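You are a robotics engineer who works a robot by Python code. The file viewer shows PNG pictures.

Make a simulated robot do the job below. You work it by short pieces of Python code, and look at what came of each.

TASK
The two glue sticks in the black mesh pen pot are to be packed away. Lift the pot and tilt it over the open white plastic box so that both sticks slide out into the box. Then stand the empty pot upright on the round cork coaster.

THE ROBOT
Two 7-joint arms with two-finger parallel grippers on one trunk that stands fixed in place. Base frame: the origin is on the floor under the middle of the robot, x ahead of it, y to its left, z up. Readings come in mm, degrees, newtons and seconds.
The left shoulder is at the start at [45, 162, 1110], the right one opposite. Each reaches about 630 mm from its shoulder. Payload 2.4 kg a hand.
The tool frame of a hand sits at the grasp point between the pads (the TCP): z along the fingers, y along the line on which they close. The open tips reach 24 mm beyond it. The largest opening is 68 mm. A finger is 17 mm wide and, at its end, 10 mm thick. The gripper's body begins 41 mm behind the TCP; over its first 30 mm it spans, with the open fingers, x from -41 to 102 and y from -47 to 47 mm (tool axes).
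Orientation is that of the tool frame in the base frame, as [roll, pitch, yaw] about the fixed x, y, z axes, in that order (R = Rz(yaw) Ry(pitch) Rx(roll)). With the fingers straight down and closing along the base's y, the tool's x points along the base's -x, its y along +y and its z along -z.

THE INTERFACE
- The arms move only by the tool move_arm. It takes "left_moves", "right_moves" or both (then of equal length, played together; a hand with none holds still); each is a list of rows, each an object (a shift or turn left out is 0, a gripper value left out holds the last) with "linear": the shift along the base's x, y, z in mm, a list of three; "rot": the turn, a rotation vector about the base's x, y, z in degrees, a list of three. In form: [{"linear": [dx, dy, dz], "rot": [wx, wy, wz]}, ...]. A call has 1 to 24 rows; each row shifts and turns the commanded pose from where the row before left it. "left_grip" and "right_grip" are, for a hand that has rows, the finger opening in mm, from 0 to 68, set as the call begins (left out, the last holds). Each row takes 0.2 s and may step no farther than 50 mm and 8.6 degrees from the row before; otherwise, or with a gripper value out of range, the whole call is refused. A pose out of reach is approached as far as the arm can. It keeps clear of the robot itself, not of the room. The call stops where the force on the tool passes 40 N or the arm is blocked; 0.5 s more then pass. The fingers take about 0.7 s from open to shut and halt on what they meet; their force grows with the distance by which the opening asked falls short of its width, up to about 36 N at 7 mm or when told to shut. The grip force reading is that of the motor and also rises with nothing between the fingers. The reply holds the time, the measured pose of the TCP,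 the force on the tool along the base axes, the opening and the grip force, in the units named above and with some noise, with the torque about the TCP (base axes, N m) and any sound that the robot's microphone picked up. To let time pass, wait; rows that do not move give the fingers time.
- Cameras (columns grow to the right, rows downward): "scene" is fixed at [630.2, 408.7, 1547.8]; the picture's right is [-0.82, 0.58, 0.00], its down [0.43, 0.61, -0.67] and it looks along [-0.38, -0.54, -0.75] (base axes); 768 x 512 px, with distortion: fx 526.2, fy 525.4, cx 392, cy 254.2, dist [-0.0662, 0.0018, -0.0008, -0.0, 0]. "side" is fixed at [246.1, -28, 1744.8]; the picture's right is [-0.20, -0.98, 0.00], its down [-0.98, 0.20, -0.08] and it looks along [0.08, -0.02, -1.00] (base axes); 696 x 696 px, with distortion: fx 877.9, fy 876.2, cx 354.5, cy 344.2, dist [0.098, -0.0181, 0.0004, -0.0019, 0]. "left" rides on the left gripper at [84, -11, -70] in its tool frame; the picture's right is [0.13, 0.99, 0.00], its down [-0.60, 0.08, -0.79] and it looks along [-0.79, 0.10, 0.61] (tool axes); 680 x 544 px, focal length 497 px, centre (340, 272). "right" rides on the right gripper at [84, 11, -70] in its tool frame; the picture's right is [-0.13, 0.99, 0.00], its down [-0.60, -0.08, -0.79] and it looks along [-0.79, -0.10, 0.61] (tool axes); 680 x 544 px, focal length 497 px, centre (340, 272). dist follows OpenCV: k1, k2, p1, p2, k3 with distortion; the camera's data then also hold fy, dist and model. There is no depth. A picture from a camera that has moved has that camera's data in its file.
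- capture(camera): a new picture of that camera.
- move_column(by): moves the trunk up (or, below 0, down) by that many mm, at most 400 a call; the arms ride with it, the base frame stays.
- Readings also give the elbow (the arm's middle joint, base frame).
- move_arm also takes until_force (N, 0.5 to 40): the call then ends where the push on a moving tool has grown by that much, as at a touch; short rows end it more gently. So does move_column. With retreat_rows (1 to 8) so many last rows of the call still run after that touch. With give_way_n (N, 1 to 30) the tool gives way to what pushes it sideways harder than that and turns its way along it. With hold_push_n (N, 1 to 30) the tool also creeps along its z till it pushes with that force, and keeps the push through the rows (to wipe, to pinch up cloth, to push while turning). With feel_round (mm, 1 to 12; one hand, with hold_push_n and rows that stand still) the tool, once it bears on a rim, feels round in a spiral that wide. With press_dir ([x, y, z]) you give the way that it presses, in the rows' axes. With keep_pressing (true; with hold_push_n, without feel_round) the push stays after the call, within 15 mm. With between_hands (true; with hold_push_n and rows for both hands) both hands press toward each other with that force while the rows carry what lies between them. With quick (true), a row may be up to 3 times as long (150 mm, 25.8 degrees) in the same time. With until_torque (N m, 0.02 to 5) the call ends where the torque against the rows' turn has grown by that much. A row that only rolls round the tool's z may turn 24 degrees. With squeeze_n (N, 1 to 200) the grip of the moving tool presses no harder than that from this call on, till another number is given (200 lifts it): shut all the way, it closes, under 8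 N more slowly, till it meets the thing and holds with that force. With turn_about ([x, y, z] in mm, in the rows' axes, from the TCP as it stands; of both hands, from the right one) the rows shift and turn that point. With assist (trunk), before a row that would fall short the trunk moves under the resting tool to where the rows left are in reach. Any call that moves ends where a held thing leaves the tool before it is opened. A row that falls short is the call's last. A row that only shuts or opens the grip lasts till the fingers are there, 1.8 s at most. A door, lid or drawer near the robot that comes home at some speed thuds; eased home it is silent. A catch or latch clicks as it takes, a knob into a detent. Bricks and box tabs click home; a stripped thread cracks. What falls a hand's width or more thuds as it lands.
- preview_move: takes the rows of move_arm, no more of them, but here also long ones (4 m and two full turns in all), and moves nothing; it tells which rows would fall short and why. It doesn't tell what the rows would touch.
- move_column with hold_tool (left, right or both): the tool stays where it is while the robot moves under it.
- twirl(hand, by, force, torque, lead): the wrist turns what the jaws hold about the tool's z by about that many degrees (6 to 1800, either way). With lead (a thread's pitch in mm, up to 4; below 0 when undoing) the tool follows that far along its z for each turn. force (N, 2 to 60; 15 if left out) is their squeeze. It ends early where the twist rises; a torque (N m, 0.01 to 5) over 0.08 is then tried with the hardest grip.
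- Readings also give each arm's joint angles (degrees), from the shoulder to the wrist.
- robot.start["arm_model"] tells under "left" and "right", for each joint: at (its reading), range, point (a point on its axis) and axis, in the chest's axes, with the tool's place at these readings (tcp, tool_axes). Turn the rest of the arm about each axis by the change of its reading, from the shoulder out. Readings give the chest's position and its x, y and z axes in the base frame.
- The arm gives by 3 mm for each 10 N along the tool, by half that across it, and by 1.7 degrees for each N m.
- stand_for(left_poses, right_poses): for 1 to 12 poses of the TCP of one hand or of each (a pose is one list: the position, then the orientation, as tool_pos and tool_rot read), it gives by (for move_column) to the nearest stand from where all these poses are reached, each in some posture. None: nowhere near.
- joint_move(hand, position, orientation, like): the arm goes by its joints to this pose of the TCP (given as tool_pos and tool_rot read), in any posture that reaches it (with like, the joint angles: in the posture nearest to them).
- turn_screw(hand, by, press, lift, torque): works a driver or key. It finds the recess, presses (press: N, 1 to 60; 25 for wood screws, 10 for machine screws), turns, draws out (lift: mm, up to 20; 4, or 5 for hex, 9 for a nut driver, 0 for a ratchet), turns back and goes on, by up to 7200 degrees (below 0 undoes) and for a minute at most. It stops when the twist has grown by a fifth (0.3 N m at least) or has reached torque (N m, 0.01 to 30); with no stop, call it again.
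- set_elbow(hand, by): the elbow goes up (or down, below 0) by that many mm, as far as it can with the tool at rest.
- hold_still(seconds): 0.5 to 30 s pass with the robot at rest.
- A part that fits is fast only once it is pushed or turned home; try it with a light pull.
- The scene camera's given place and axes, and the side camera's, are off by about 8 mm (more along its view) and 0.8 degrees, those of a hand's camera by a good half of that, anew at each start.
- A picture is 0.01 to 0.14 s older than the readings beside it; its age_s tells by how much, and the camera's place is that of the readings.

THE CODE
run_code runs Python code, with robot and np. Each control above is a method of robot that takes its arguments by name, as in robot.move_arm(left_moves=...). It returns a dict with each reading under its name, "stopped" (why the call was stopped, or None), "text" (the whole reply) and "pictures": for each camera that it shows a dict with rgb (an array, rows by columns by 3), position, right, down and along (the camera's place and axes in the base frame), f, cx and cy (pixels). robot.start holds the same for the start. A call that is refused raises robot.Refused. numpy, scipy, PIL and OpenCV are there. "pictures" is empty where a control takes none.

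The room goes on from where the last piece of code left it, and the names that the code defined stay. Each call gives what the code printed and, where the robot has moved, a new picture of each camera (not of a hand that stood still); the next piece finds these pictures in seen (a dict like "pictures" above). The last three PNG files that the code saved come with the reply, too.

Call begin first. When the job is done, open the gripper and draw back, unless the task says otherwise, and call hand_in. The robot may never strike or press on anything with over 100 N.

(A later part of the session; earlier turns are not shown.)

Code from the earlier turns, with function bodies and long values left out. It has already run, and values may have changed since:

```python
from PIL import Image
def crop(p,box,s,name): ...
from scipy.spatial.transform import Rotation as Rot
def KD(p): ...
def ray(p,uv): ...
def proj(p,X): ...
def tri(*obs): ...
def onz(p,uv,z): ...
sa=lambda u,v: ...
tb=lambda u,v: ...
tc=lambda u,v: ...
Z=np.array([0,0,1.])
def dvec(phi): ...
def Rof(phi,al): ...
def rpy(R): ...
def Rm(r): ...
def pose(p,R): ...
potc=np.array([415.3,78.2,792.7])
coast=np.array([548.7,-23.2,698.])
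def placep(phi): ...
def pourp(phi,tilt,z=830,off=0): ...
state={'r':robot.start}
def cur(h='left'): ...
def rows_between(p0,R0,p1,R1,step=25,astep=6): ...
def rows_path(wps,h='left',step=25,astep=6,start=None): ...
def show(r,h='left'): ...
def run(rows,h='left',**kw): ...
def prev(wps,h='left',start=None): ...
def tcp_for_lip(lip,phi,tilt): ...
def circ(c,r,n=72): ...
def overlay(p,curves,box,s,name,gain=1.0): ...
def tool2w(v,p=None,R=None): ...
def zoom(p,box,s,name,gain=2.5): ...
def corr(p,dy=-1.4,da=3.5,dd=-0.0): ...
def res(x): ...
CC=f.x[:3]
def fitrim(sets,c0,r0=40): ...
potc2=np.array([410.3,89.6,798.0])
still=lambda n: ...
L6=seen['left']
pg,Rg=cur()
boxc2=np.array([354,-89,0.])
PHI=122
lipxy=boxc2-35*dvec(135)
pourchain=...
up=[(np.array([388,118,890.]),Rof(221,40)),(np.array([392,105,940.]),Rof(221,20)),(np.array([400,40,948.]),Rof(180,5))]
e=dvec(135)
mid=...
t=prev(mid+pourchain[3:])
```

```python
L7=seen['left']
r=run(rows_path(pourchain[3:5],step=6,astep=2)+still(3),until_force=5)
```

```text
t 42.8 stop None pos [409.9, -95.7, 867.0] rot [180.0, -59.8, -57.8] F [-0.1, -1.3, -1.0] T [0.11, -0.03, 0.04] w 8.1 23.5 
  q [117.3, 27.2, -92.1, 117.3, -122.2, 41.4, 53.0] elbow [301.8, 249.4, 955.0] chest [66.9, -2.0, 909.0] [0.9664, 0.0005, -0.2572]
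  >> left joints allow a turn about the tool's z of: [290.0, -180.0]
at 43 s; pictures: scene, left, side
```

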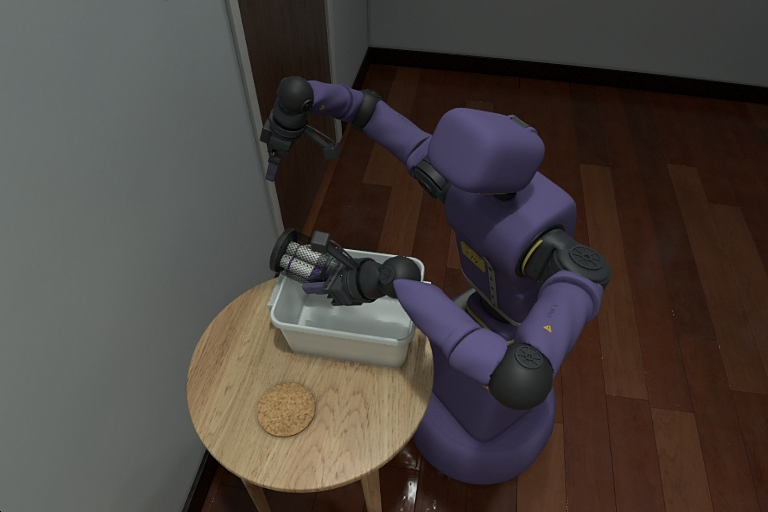

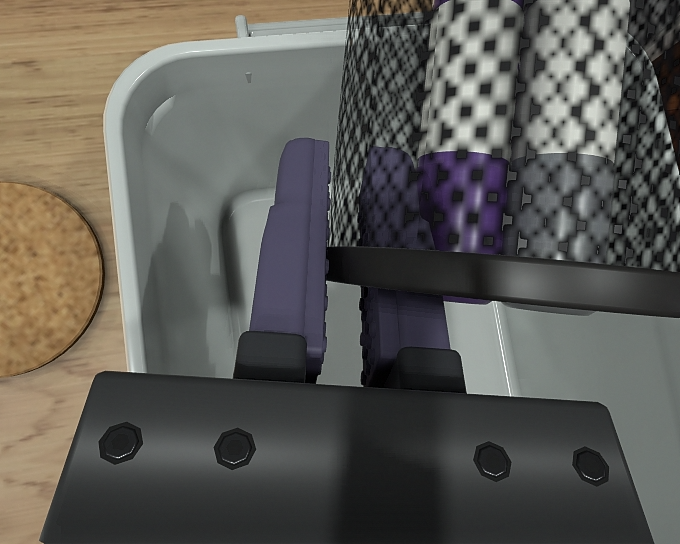

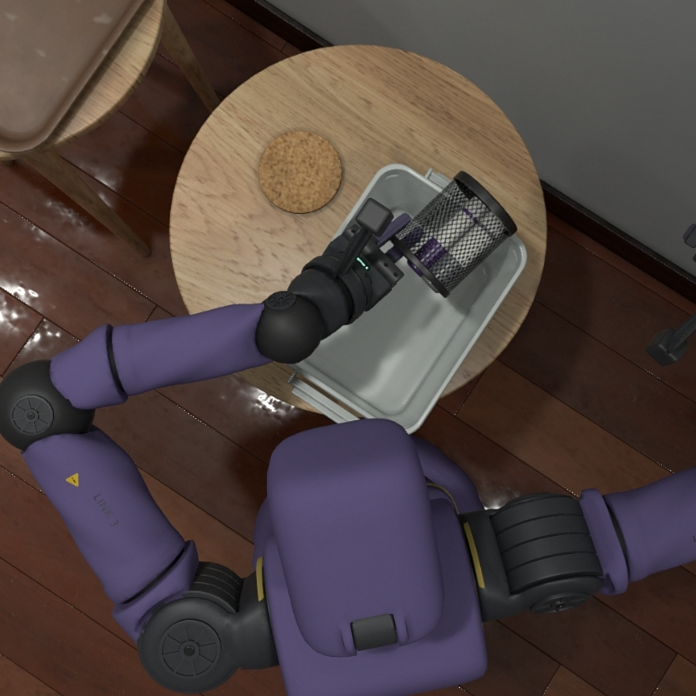

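```python
L8=seen['left']
r=run(rows_path([tcp_for_lip(lipxy+823*Z,PHI,112)],step=4,astep=1.2)+still(5),until_force=5)
```

```text
t 46.2 stop None pos [404.9, -87.2, 864.1] rot [179.1, -72.2, -57.3] F [0.0, -0.1, -1.5] T [0.06, 0.02, 0.02] w 8.0 23.7 
  q [105.4, 32.8, -87.6, 124.5, -146.2, 38.5, 63.1] elbow [296.5, 270.2, 907.3] chest [67.7, -2.2, 909.8] [0.9659, 0.0005, -0.2591]
  >> left joints allow a turn about the tool's z of: [260.0, -190.0]
  >> heard: thud, thud
at 46 s; pictures: scene, left, side
```

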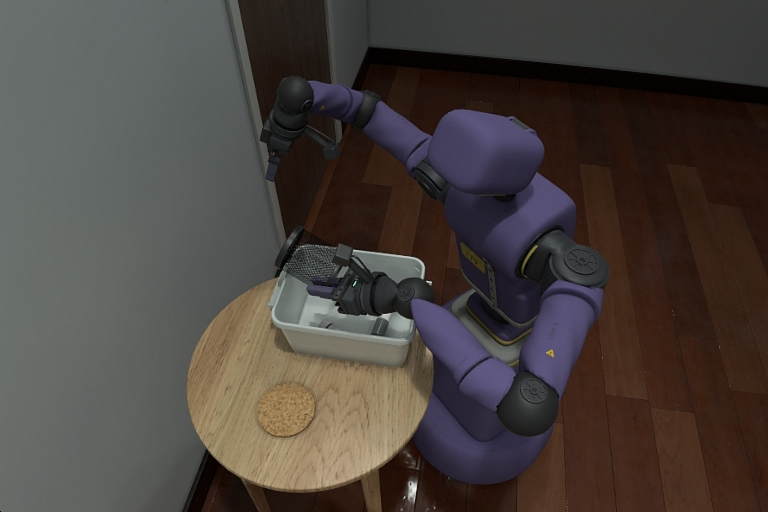

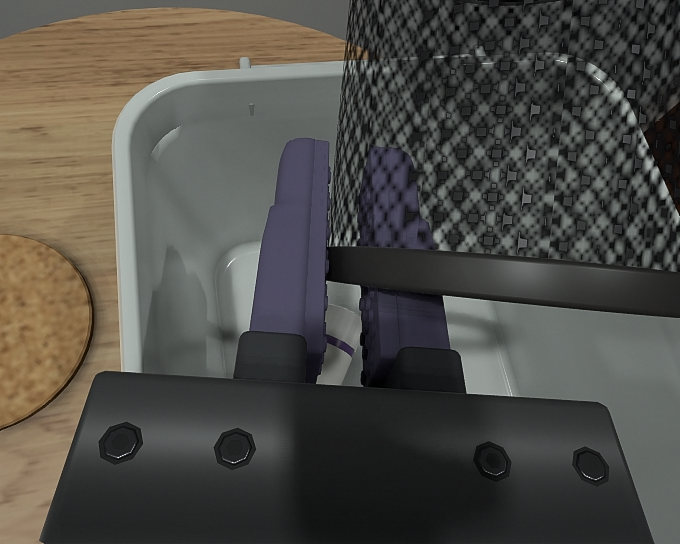

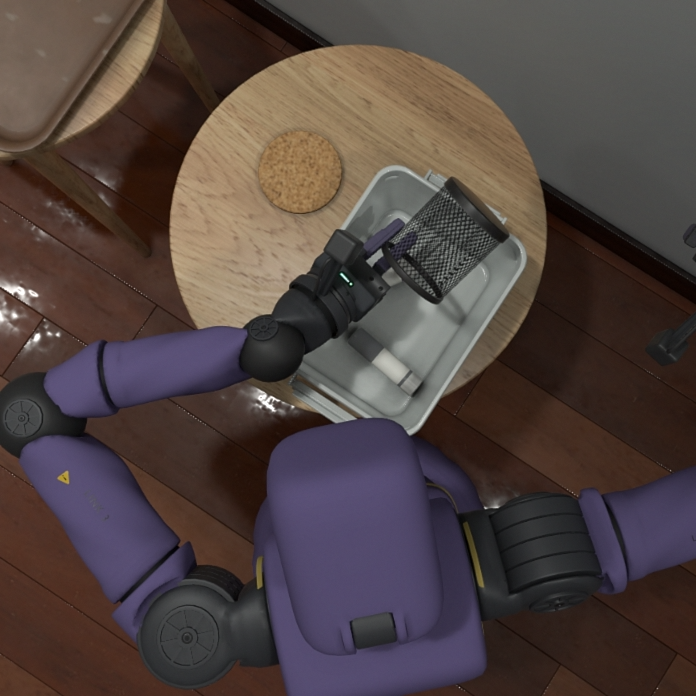

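```python
L9=seen['left']
back=[pourchain[4],pourchain[3],mid[2],mid[1],mid[0],up[2]]
t=prev(back);print(t)
if 'short' not in t: r=run(rows_path(back,step=14,astep=4.5))
c7=[(25,40),(70,52),(105,85),(126,130),(125,175),(100,210),(55,227),(10,220)]
c8=[(10,182),(50,192),(85,220),(103,265),(95,315),(60,357),(15,374)]
c9=[(10,234),(50,247),(80,275),(93,315),(82,360),(45,405),(8,426)]
print(fitrim([(corr(L7,*CC),c7),(corr(L8,*CC),c8),(corr(L9,*CC),c9)],coast,50))
off=potc2-potc
overlay(corr(L7,*CC),[circ(coast+off,50.3)],(0,0,250,280),3,'a.png',1.3)
overlay(corr(L8,*CC),[circ(coast+off,50.3)],(0,140,250,420),3,'b.png',1.3)
print(coast+off)
```

```text
every row is in reach
t 53.3 stop None pos [400.0, 39.3, 949.3] rot [-179.9, 5.1, -0.2] F [-0.1, 0.5, -0.2] T [0.05, 0.02, 0.02] w 7.9 22.9 
  q [143.6, 15.8, -101.6, 70.6, -50.5, 105.0, 55.6] elbow [267.3, 204.6, 1052.8] chest [66.4, -1.5, 912.5] [0.9669, 0.0005, -0.2551]
  >> left joints allow a turn about the tool's z of: [230.0, -140.0]
(array([539.57, -16.11, 708.81,  48.86]), array([0.3, 2.7, 0.9, 0.8, 1.4, 0.1, 0.2, 0.2, 0.7, 1.4, 1.7, 1.2, 0.6, 1.8, 0.5, 1.6, 0.3, 1. , 0.1, 0.5, 0.6, 1. ]))
[543.7 -11.8 703.3]
at 53 s; pictures: scene, left, side, a.png, b.png
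```

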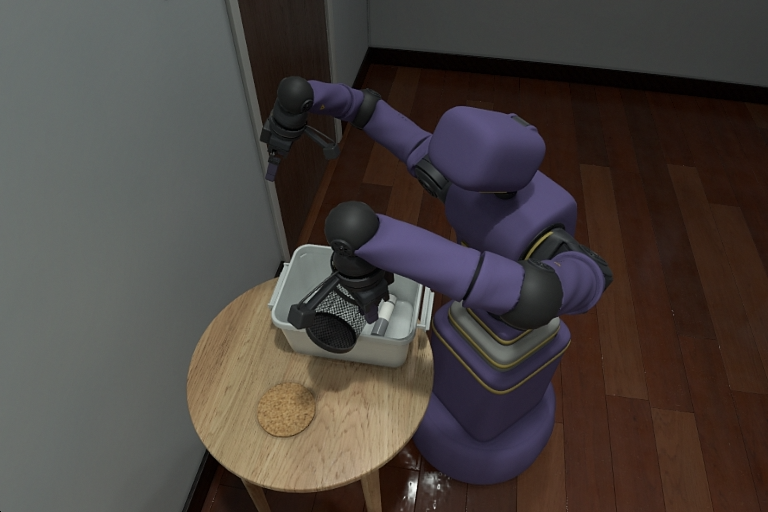

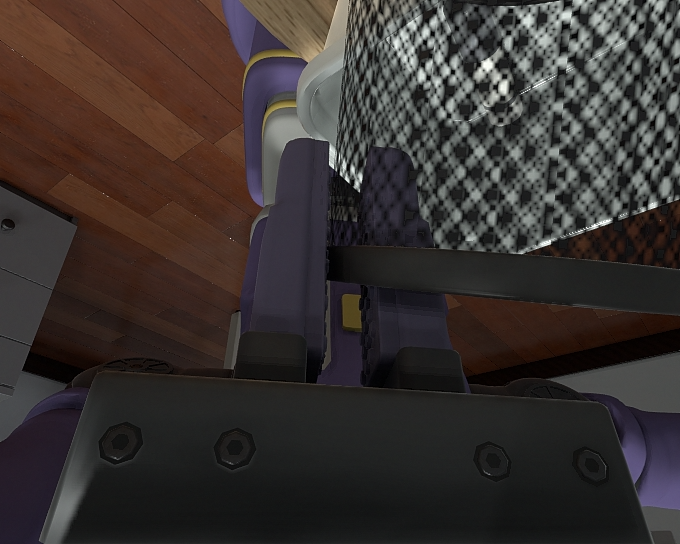

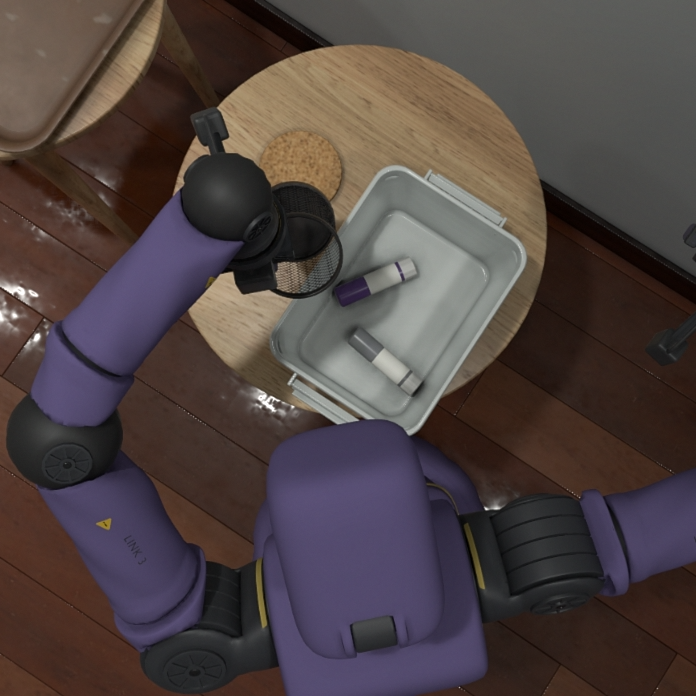

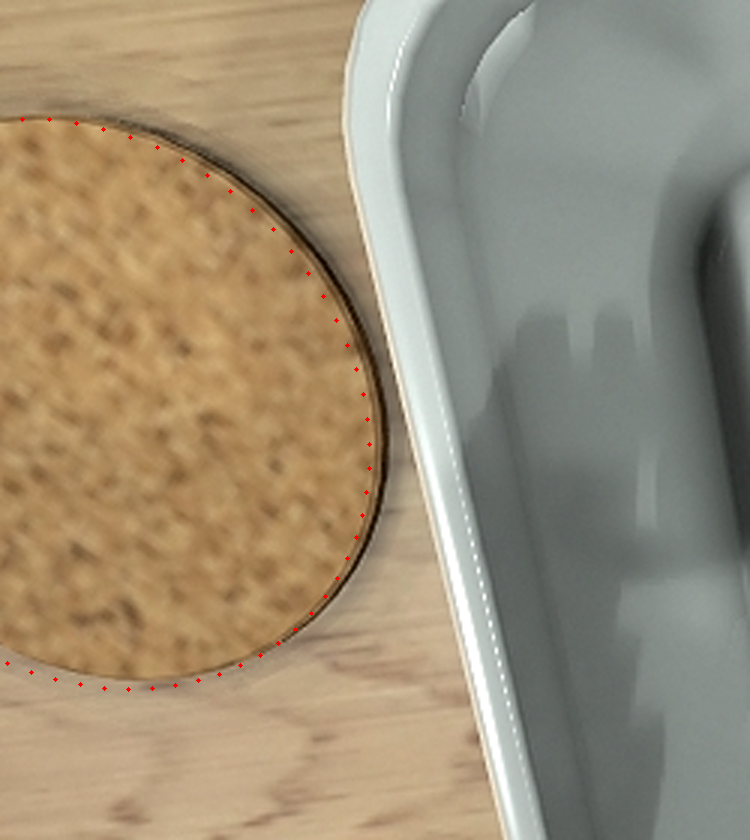

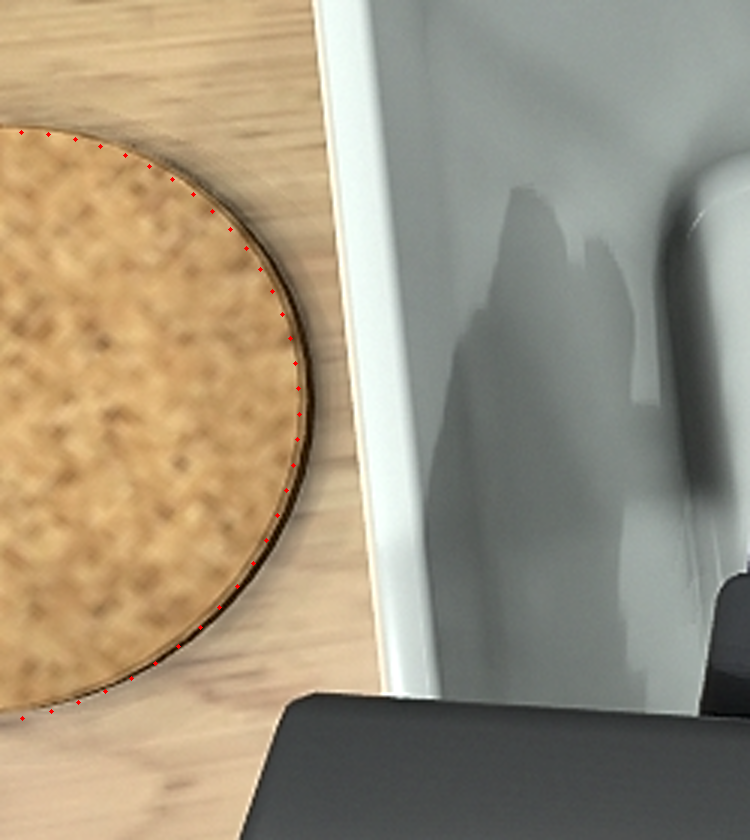

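```python
coast2=np.array([543.5,-13.3,704.])
potg=np.array([409.5,89.6,798.])
def placep2(phi,dz):
    Q=Rot.from_euler('z',phi-221,degrees=True).as_matrix()
    return np.array([coast2[0],coast2[1],798+dz])+Q@(pg-potg),Q@Rg
PH2=275
w=[(np.array([450,50,945.]),Rof(230,12)),(np.array([490,15,925.]),Rof(PH2,28)),placep2(PH2,90),placep2(PH2,45)]
print(w[-1][0])
t=prev(w+[placep2(PH2,0)]);print(t)
if 'short' not in t: r=run(rows_path(w,step=12,astep=4.5)+still(3))
```

```text
[507.04 -16.35 834.  ]
every row is in reach
t 60.8 stop None pos [508.7, -17.1, 832.8] rot [-179.8, 39.4, 95.5] F [0.5, 0.0, -1.2] T [0.01, 0.02, -0.02] w 7.9 23.1 
  q [122.9, 17.7, -111.5, 61.7, -35.7, 58.9, 124.8] elbow [307.0, 211.3, 973.9] chest [67.0, -2.1, 912.7] [0.9667, 0.0005, -0.2561]
  >> left joints allow a turn about the tool's z of: [310.0, -70.0]
at 61 s; pictures: scene, left, side
```

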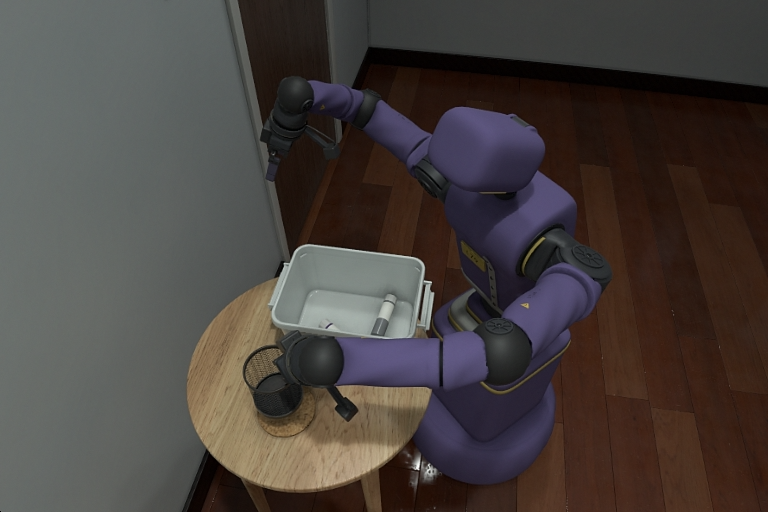

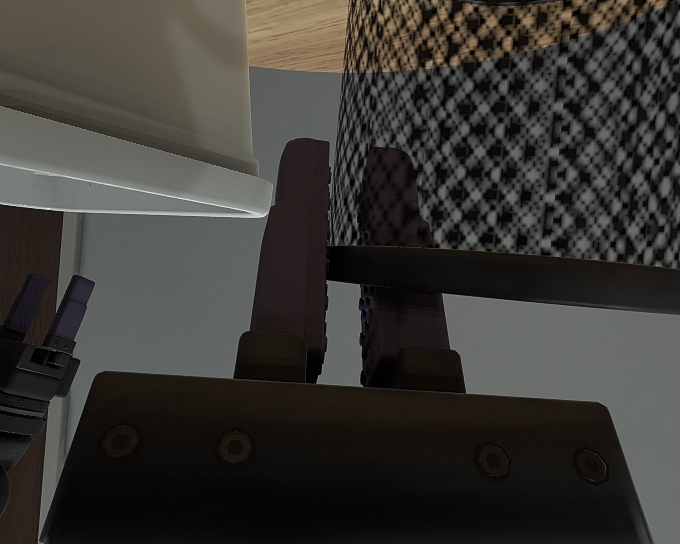

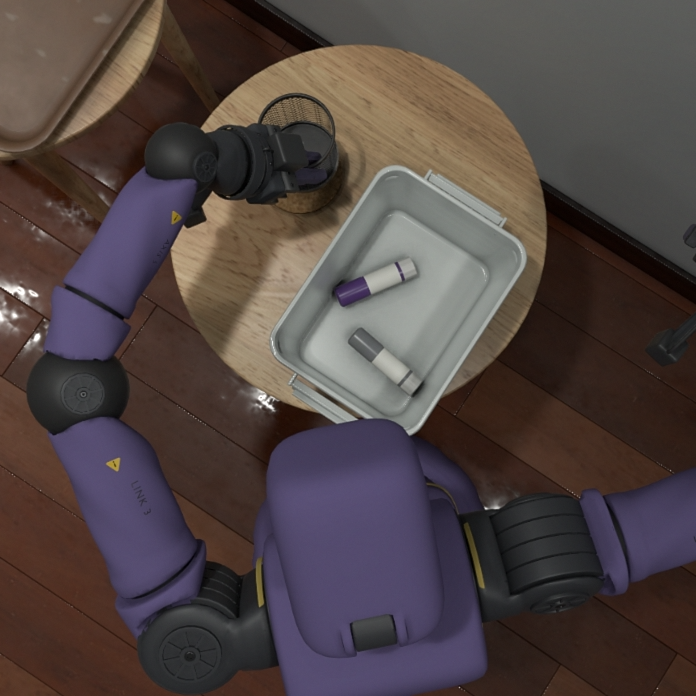

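```python
dz=cur()[0][2]-pg[2]
cs=[circ([548.7,-23.2,792.7+dz],40,36),circ([548.7,-23.2,700+dz],41,36)]
overlay(seen['scene'],cs,(225,330,345,450),7,'a.png',1.6)
overlay(seen['side'],cs,(240,80,370,225),6,'b.png',1.6)
L10=seen['left']
Image.fromarray(np.hstack([L6['rgb'][:400,300:],L10['rgb'][:400,300:]])).save('c.png')
```

```text
at 61 s; pictures: a.png, b.png, c.png
```

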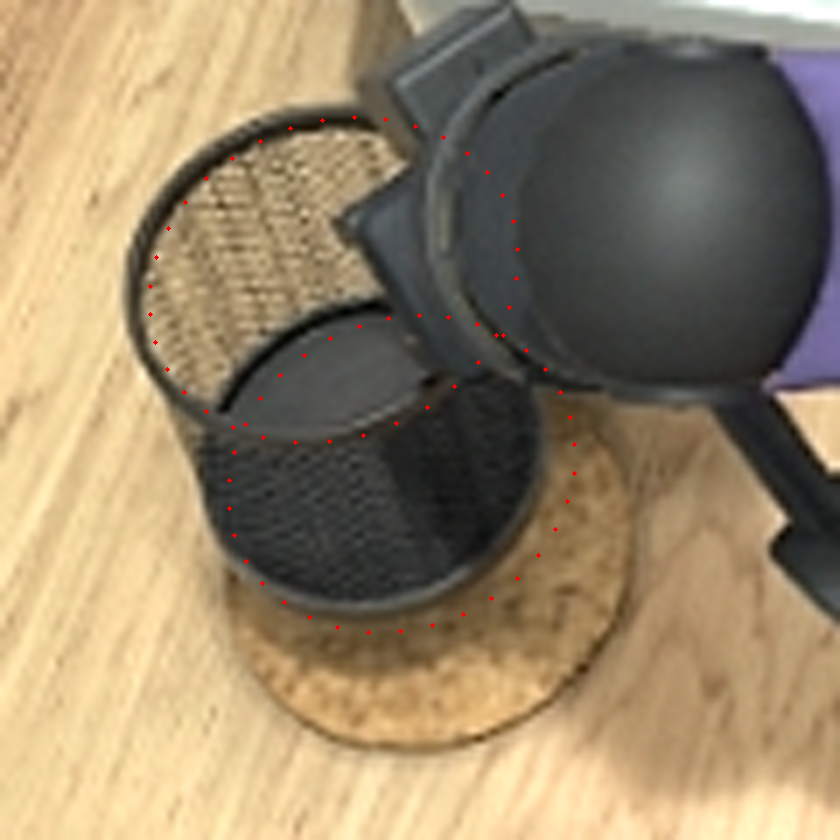

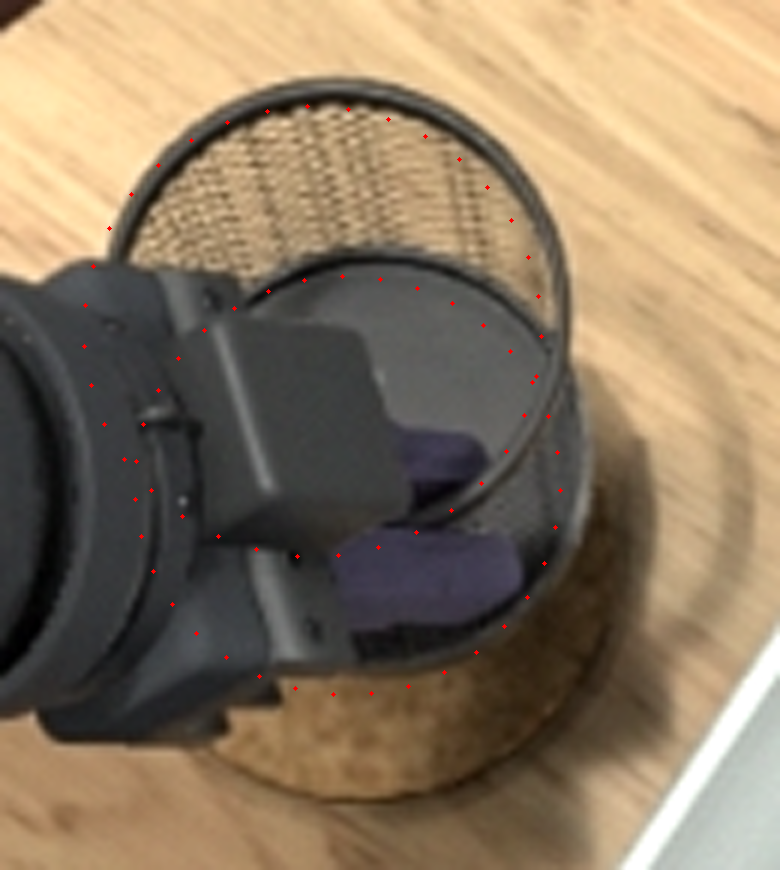

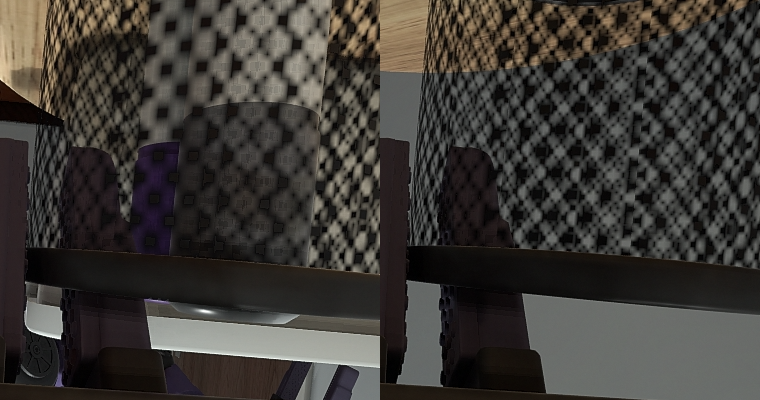

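```python
p,R=cur()
R2=Rot.from_rotvec([1.3,0.7,0],degrees=True).as_matrix()@R
p2=p+np.array([-2,5,0]); p2[2]=808
r=run(rows_path([(p2,R2)],step=6)+still(4),until_force=4)
dz=cur()[0][2]-pg[2]
cs=[circ([548.7,-23.2,792.7+dz],40,36),circ([548.7,-23.2,700+dz],41,36)]
overlay(robot.capture(camera='scene')['pictures']['scene'],cs,(225,330,345,450),7,'a.png',1.6)
overlay(robot.capture(camera='side')['pictures']['side'],cs,(240,80,370,225),6,'b.png',1.6)
```

```text
t 62.8 stop None pos [506.2, -12.1, 808.7] rot [-179.2, 37.8, 96.0] F [0.6, 0.2, -2.0] T [-0.02, 0.03, 0.0] w 7.9 23.3 
  q [121.0, 18.7, -113.0, 63.9, -37.1, 56.9, 124.5] elbow [308.1, 213.4, 962.7] chest [67.0, -2.1, 912.7] [0.9667, 0.0005, -0.2561]
  >> left joints allow a turn about the tool's z of: [310.0, -70.0]
at 63 s; pictures: scene, left, side, a.png, b.png
```

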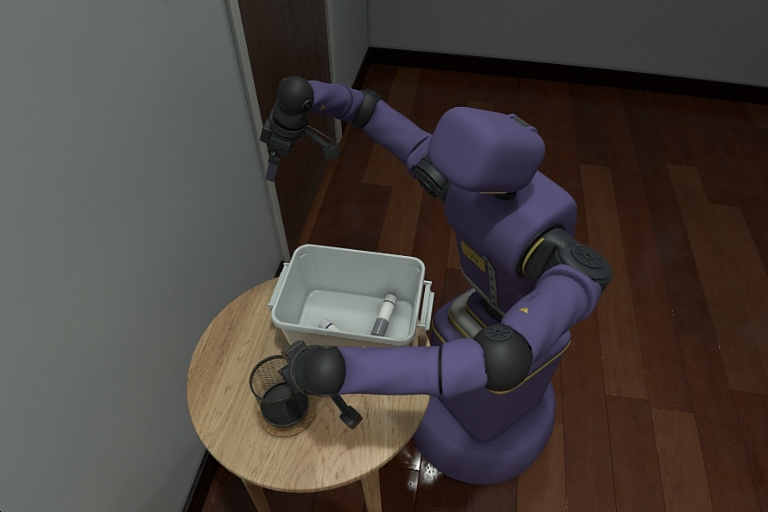

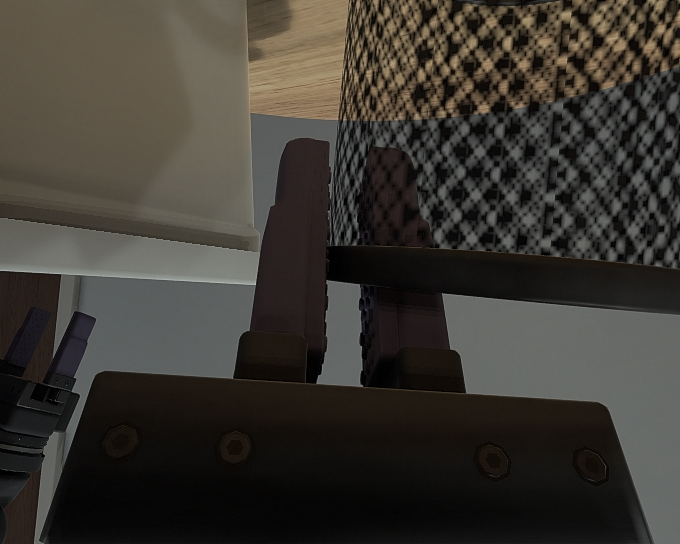

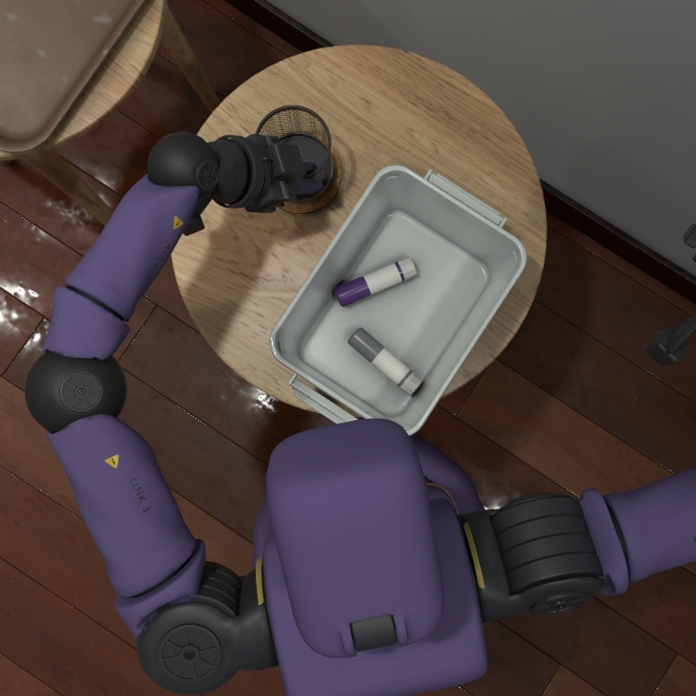

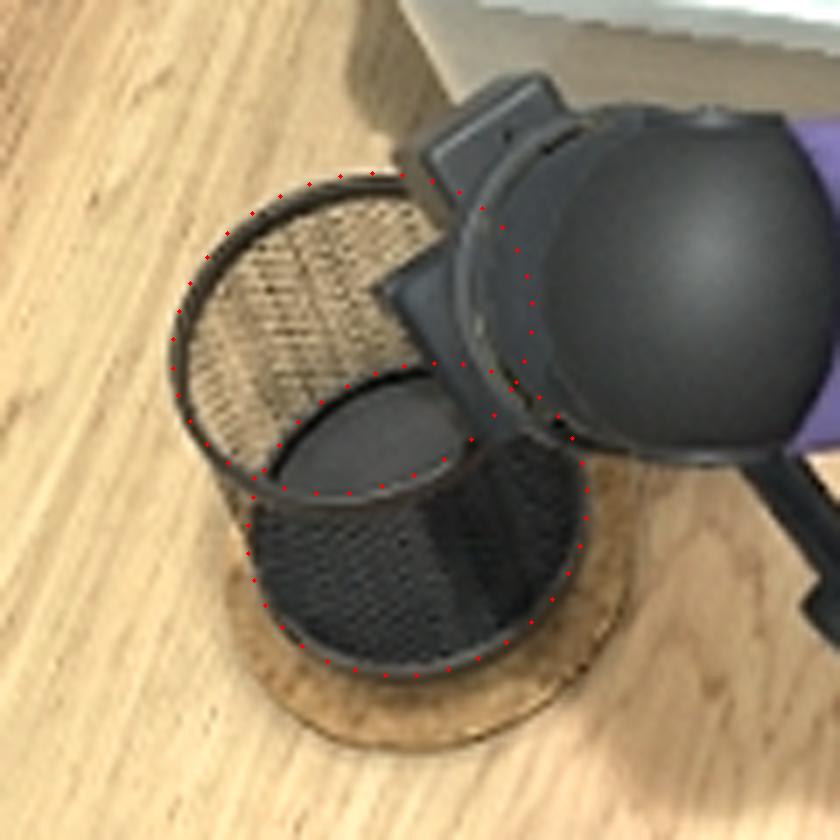

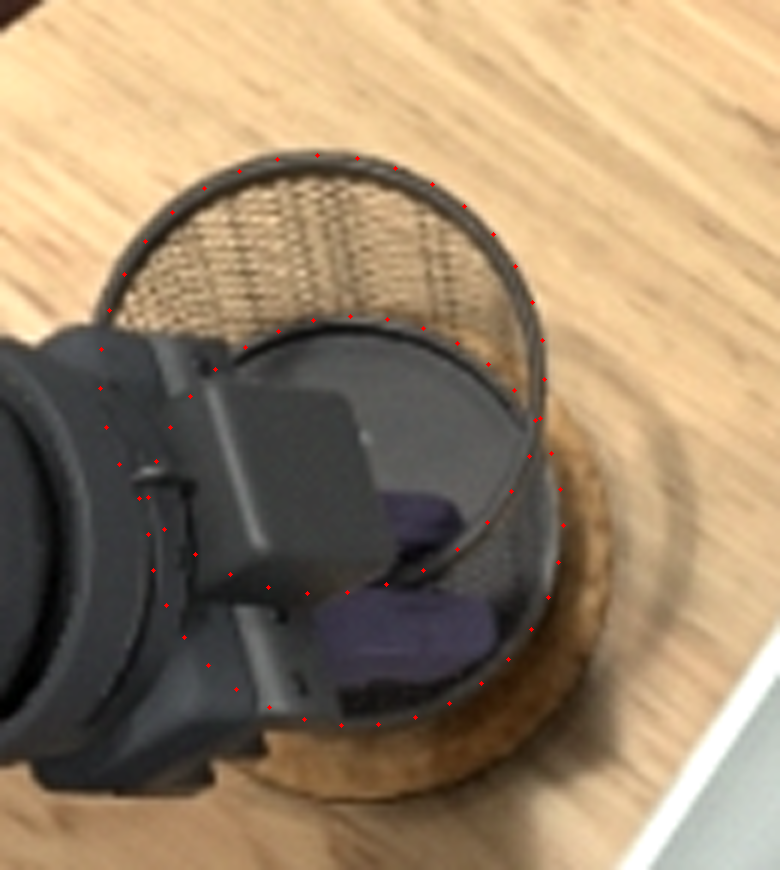

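```python
r=run([{'linear':[0,0,-1.2],'rot':[0,0,0]}]*20,until_force=2.5)
r=robot.hold_still(seconds=0.8); state['r']=r; show(r)
```

```text
t 65.8 stop stopped in row 13 (left hand): the force on the tool changed by as much as was asked; the commanded pose now lies on the row's line, as far along as the tool got pos [505.1, -12.0, 795.9] rot [-179.5, 37.9, 95.9] F [-0.5, -0.2, -0.3] T [-0.03, -0.02, -0.03] w 7.9 23.1 
  q [119.5, 18.8, -113.3, 64.3, -37.6, 55.2, 123.8] elbow [310.0, 217.8, 956.8] chest [66.9, -2.0, 912.7] [0.9667, 0.0005, -0.256]
  >> left joints allow a turn about the tool's z of: [300.0, -70.0]
  >> stopped in row 13 (left hand): the force on the tool changed by as much as was asked; the commanded pose now lies on the row's line, as far along as the tool got
t 66.6 stop None pos [505.0, -12.0, 795.9] rot [-179.5, 37.9, 95.9] F [-0.3, -0.2, -0.6] T [0.02, -0.04, 0.0] w 7.9 22.9 
  q [119.5, 18.8, -113.3, 64.4, -37.6, 55.2, 123.9] elbow [309.0, 215.6, 958.6] chest [66.9, -2.1, 912.7] [0.9667, 0.0005, -0.256]
at 67 s; pictures: scene, left, side
```

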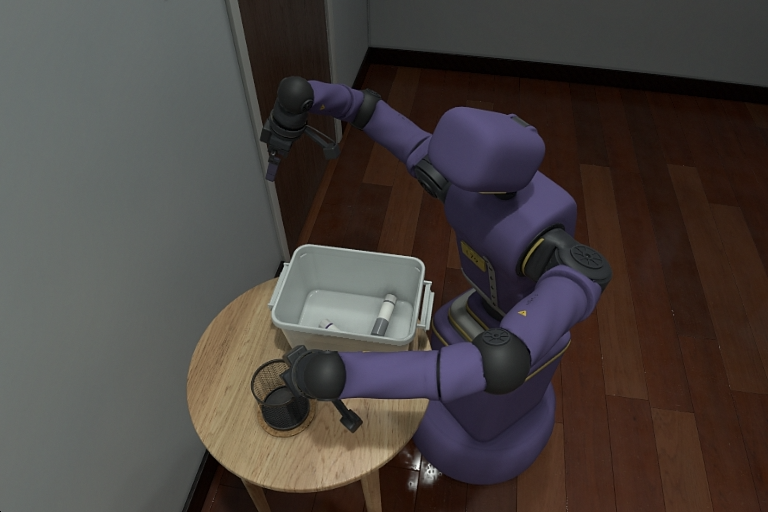

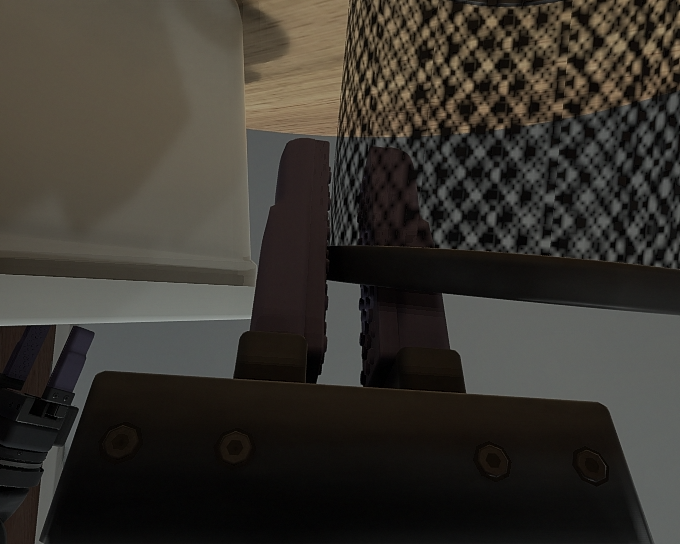

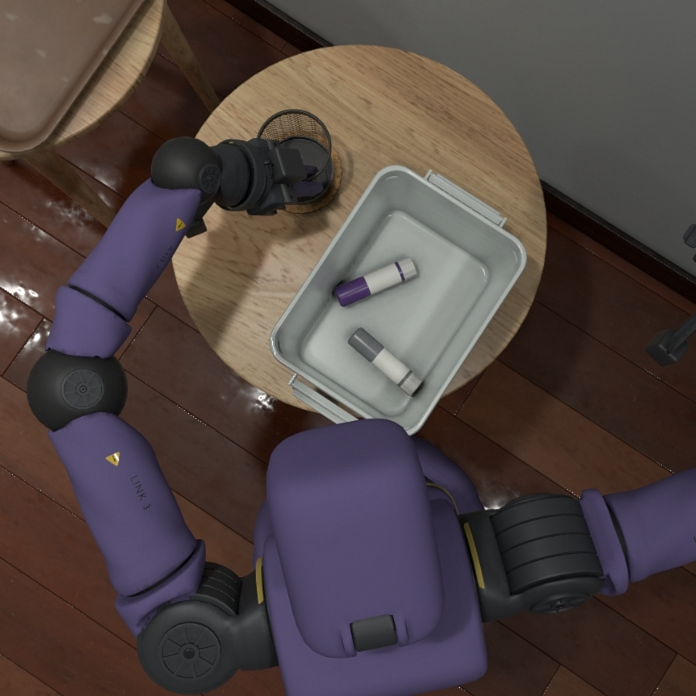

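```python
r=run([{'linear':[0,0,-0.5],'rot':[0,0,0]}]+still(2))
r=run(still(6),left_grip=22)
p,R=cur()
r=run(rows_path([(p-50*R[:,2]+12*Z,R)],step=5),until_force=4)
```

```text
t 67.3 stop None pos [505.0, -12.0, 795.9] rot [-179.4, 37.9, 95.9] F [0.1, 0.0, -0.5] T [-0.02, -0.01, -0.01] w 7.9 22.6 
  q [119.5, 18.8, -113.3, 64.4, -37.6, 55.3, 123.9] elbow [309.0, 215.6, 958.6] chest [66.9, -2.1, 912.7] [0.9667, 0.0005, -0.256]
  >> left joints allow a turn about the tool's z of: [300.0, -70.0]
t 69.1 stop None pos [505.7, -13.1, 794.5] rot [-179.3, 37.8, 95.9] F [-0.6, -0.3, 0.0] T [-0.01, -0.01, 0.0] w 21.9 0.0 
  q [119.4, 18.7, -113.3, 64.2, -37.6, 55.3, 123.9] elbow [311.1, 216.8, 959.9] chest [66.8, -2.1, 912.8] [0.9667, 0.0005, -0.2559]
  >> left joints allow a turn about the tool's z of: [300.0, -70.0]
t 72.0 stop None pos [503.4, 17.4, 847.2] rot [-179.3, 37.8, 95.9] F [-0.4, 0.1, -0.1] T [0.01, -0.01, 0.01] w 21.9 0.1 
  q [125.5, 23.3, -111.7, 64.6, -36.3, 63.2, 124.2] elbow [296.3, 235.9, 980.9] chest [66.8, -2.0, 912.8] [0.9667, 0.0004, -0.2559]
  >> left joints allow a turn about the tool's z of: [310.0, -70.0]
at 72 s; pictures: scene, left, side
```

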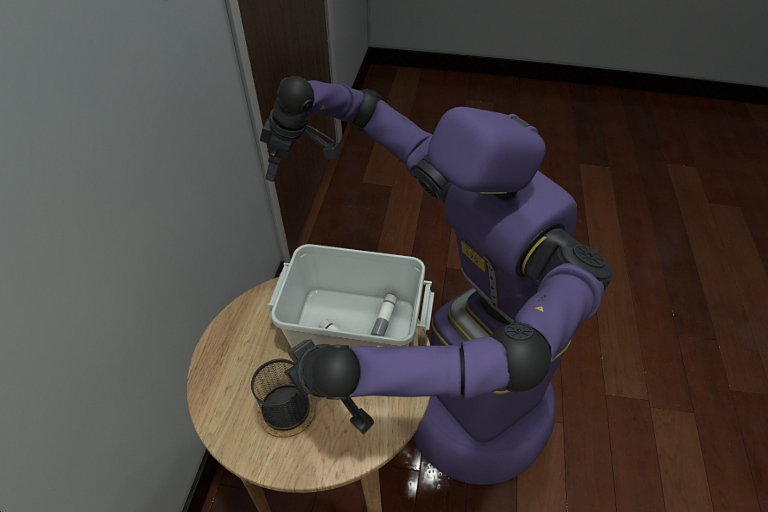

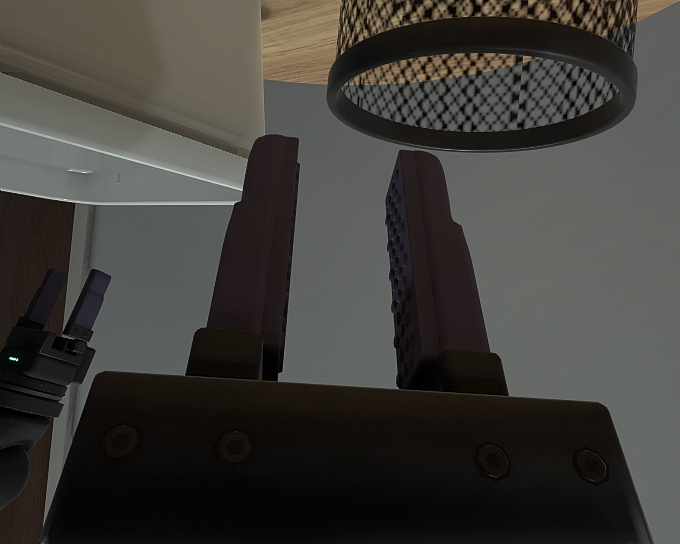

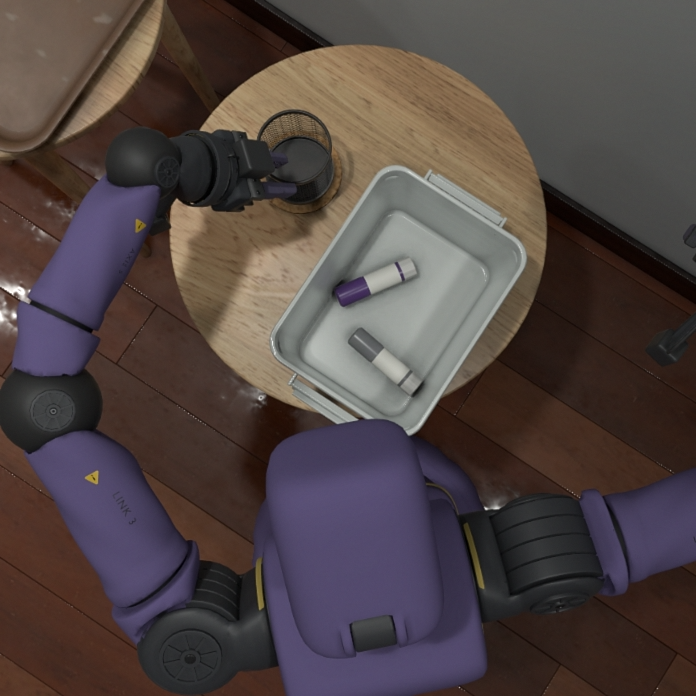

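```python
p,R=cur()
w=[(p+np.array([-15,25,55]),R),(np.array([410,150,950.]),Rof(255,10))]
t=prev(w);print(t)
if 'short' not in t:
    r=run(rows_path(w,step=15,astep=5))
    r=run(still(4),left_grip=68)
    r=robot.move_column(by=120); state['r']=r; show(r); show(r,'right')
    r=robot.hold_still(seconds=2)
Sn=robot.capture(camera='scene')['pictures']['scene'];Tn=robot.capture(camera='side')['pictures']['side']
crop(Sn,(220,220,460,460),4,'a.png'); crop(Tn,(230,90,550,450),3,'b.png')
```

```text
every row is in reach
t 75.5 stop None pos [409.6, 152.5, 950.6] rot [-179.6, 10.2, 75.2] F [-0.3, -1.1, 0.3] T [-0.03, 0.01, -0.01] w 21.9 0.0 
  q [150.5, 37.7, -113.6, 77.8, -47.2, 100.1, 113.9] elbow [232.2, 287.1, 1047.5] chest [66.7, -1.3, 910.3] [0.9669, 0.0003, -0.2553]
  >> left joints allow a turn about the tool's z of: [290.0, -70.0]
t 77.0 stop None pos [409.5, 152.2, 950.7] rot [180.0, 10.2, 75.0] F [-0.4, 0.4, 0.5] T [-0.02, 0.0, -0.02] w 67.7 0.1 
  q [150.6, 37.8, -113.5, 78.1, -47.3, 99.9, 114.0] elbow [230.2, 289.0, 1046.5] chest [66.8, -1.2, 910.3] [0.9669, 0.0003, -0.2553]
  >> left joints allow a turn about the tool's z of: [290.0, -70.0]
t 79.0 stop None pos [410.0, 152.1, 1069.6] rot [180.0, 10.2, 75.0] F [-0.9, -0.6, -0.8] T [0.01, 0.0, -0.02] w 67.7 0.0 
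  q [130.2, 35.1, -92.9, 68.1, -60.8, 109.3, 115.1] elbow [236.7, 277.3, 1136.5] chest [41.7, -0.9, 1032.5] [0.9879, 0.0002, -0.1552]
t 79.0 stop None pos [321.4, -399.6, 1015.4] rot [-176.1, 21.3, 136.5] F [-0.2, -0.1, -0.1] T [0.01, -0.02, 0.01] w 68.0 0.0 
  q [108.9, 84.5, -66.3, 104.4, -103.0, 115.3, -124.0] elbow [99.2, -399.2, 1049.8] chest [41.7, -0.9, 1032.5] [0.9879, 0.0002, -0.1552]
at 81 s; pictures: scene, right, left, side, a.png, b.png
```

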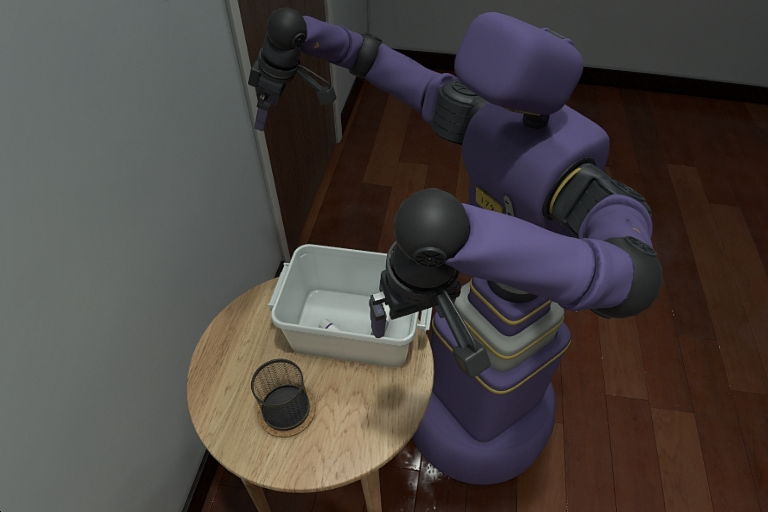

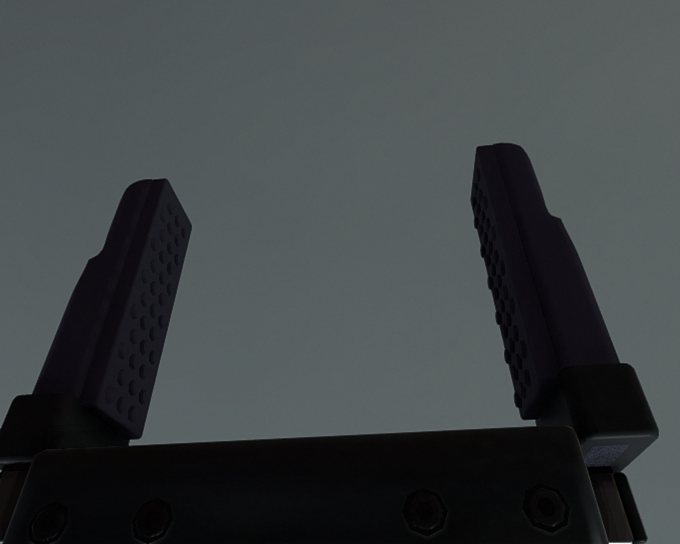

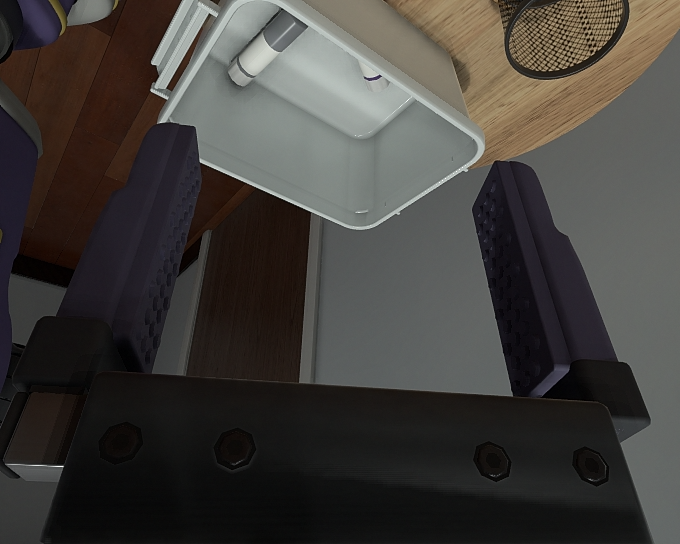

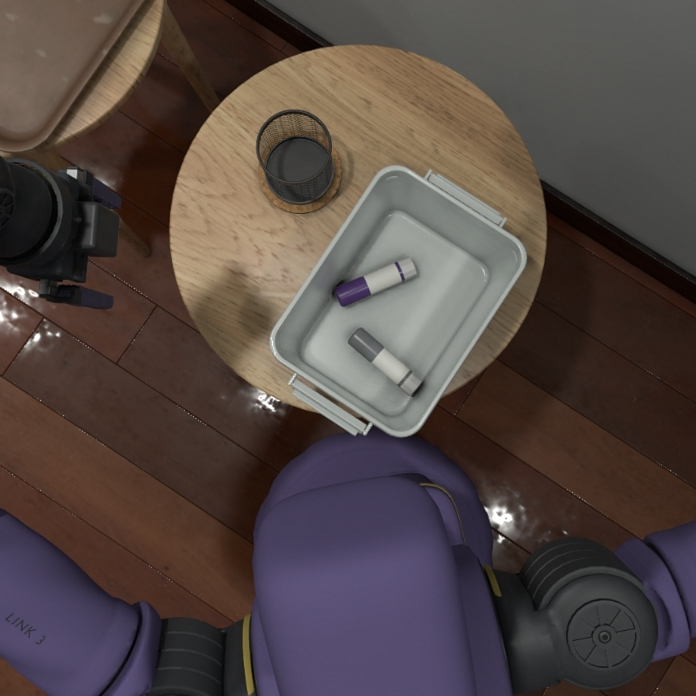

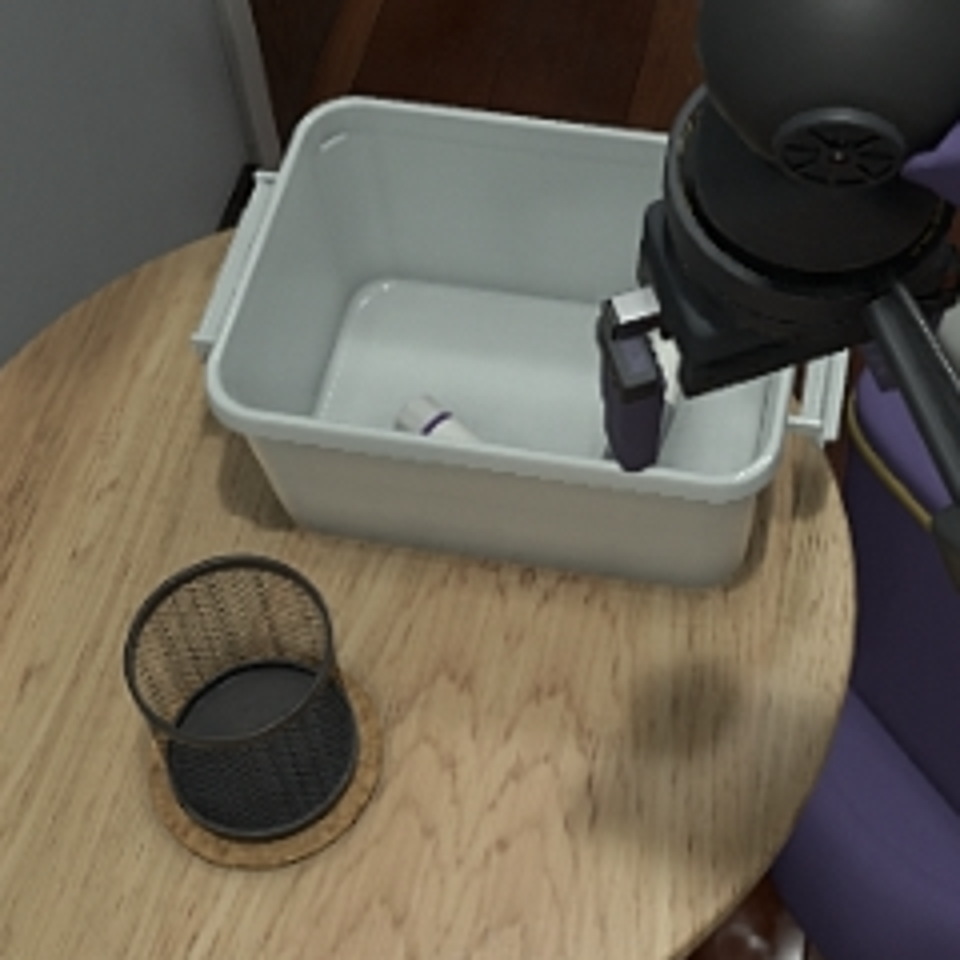

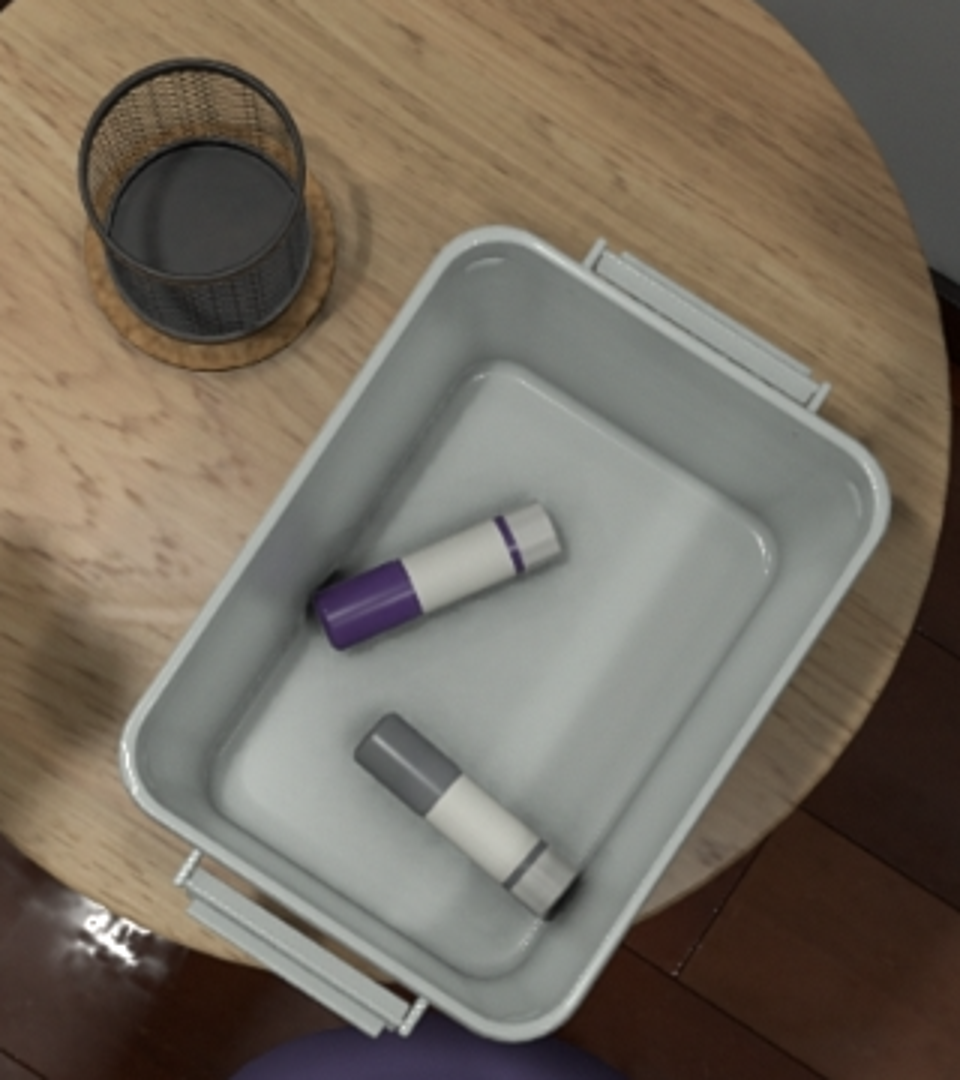

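Request:
hand_in()

```text
Handed in.
```

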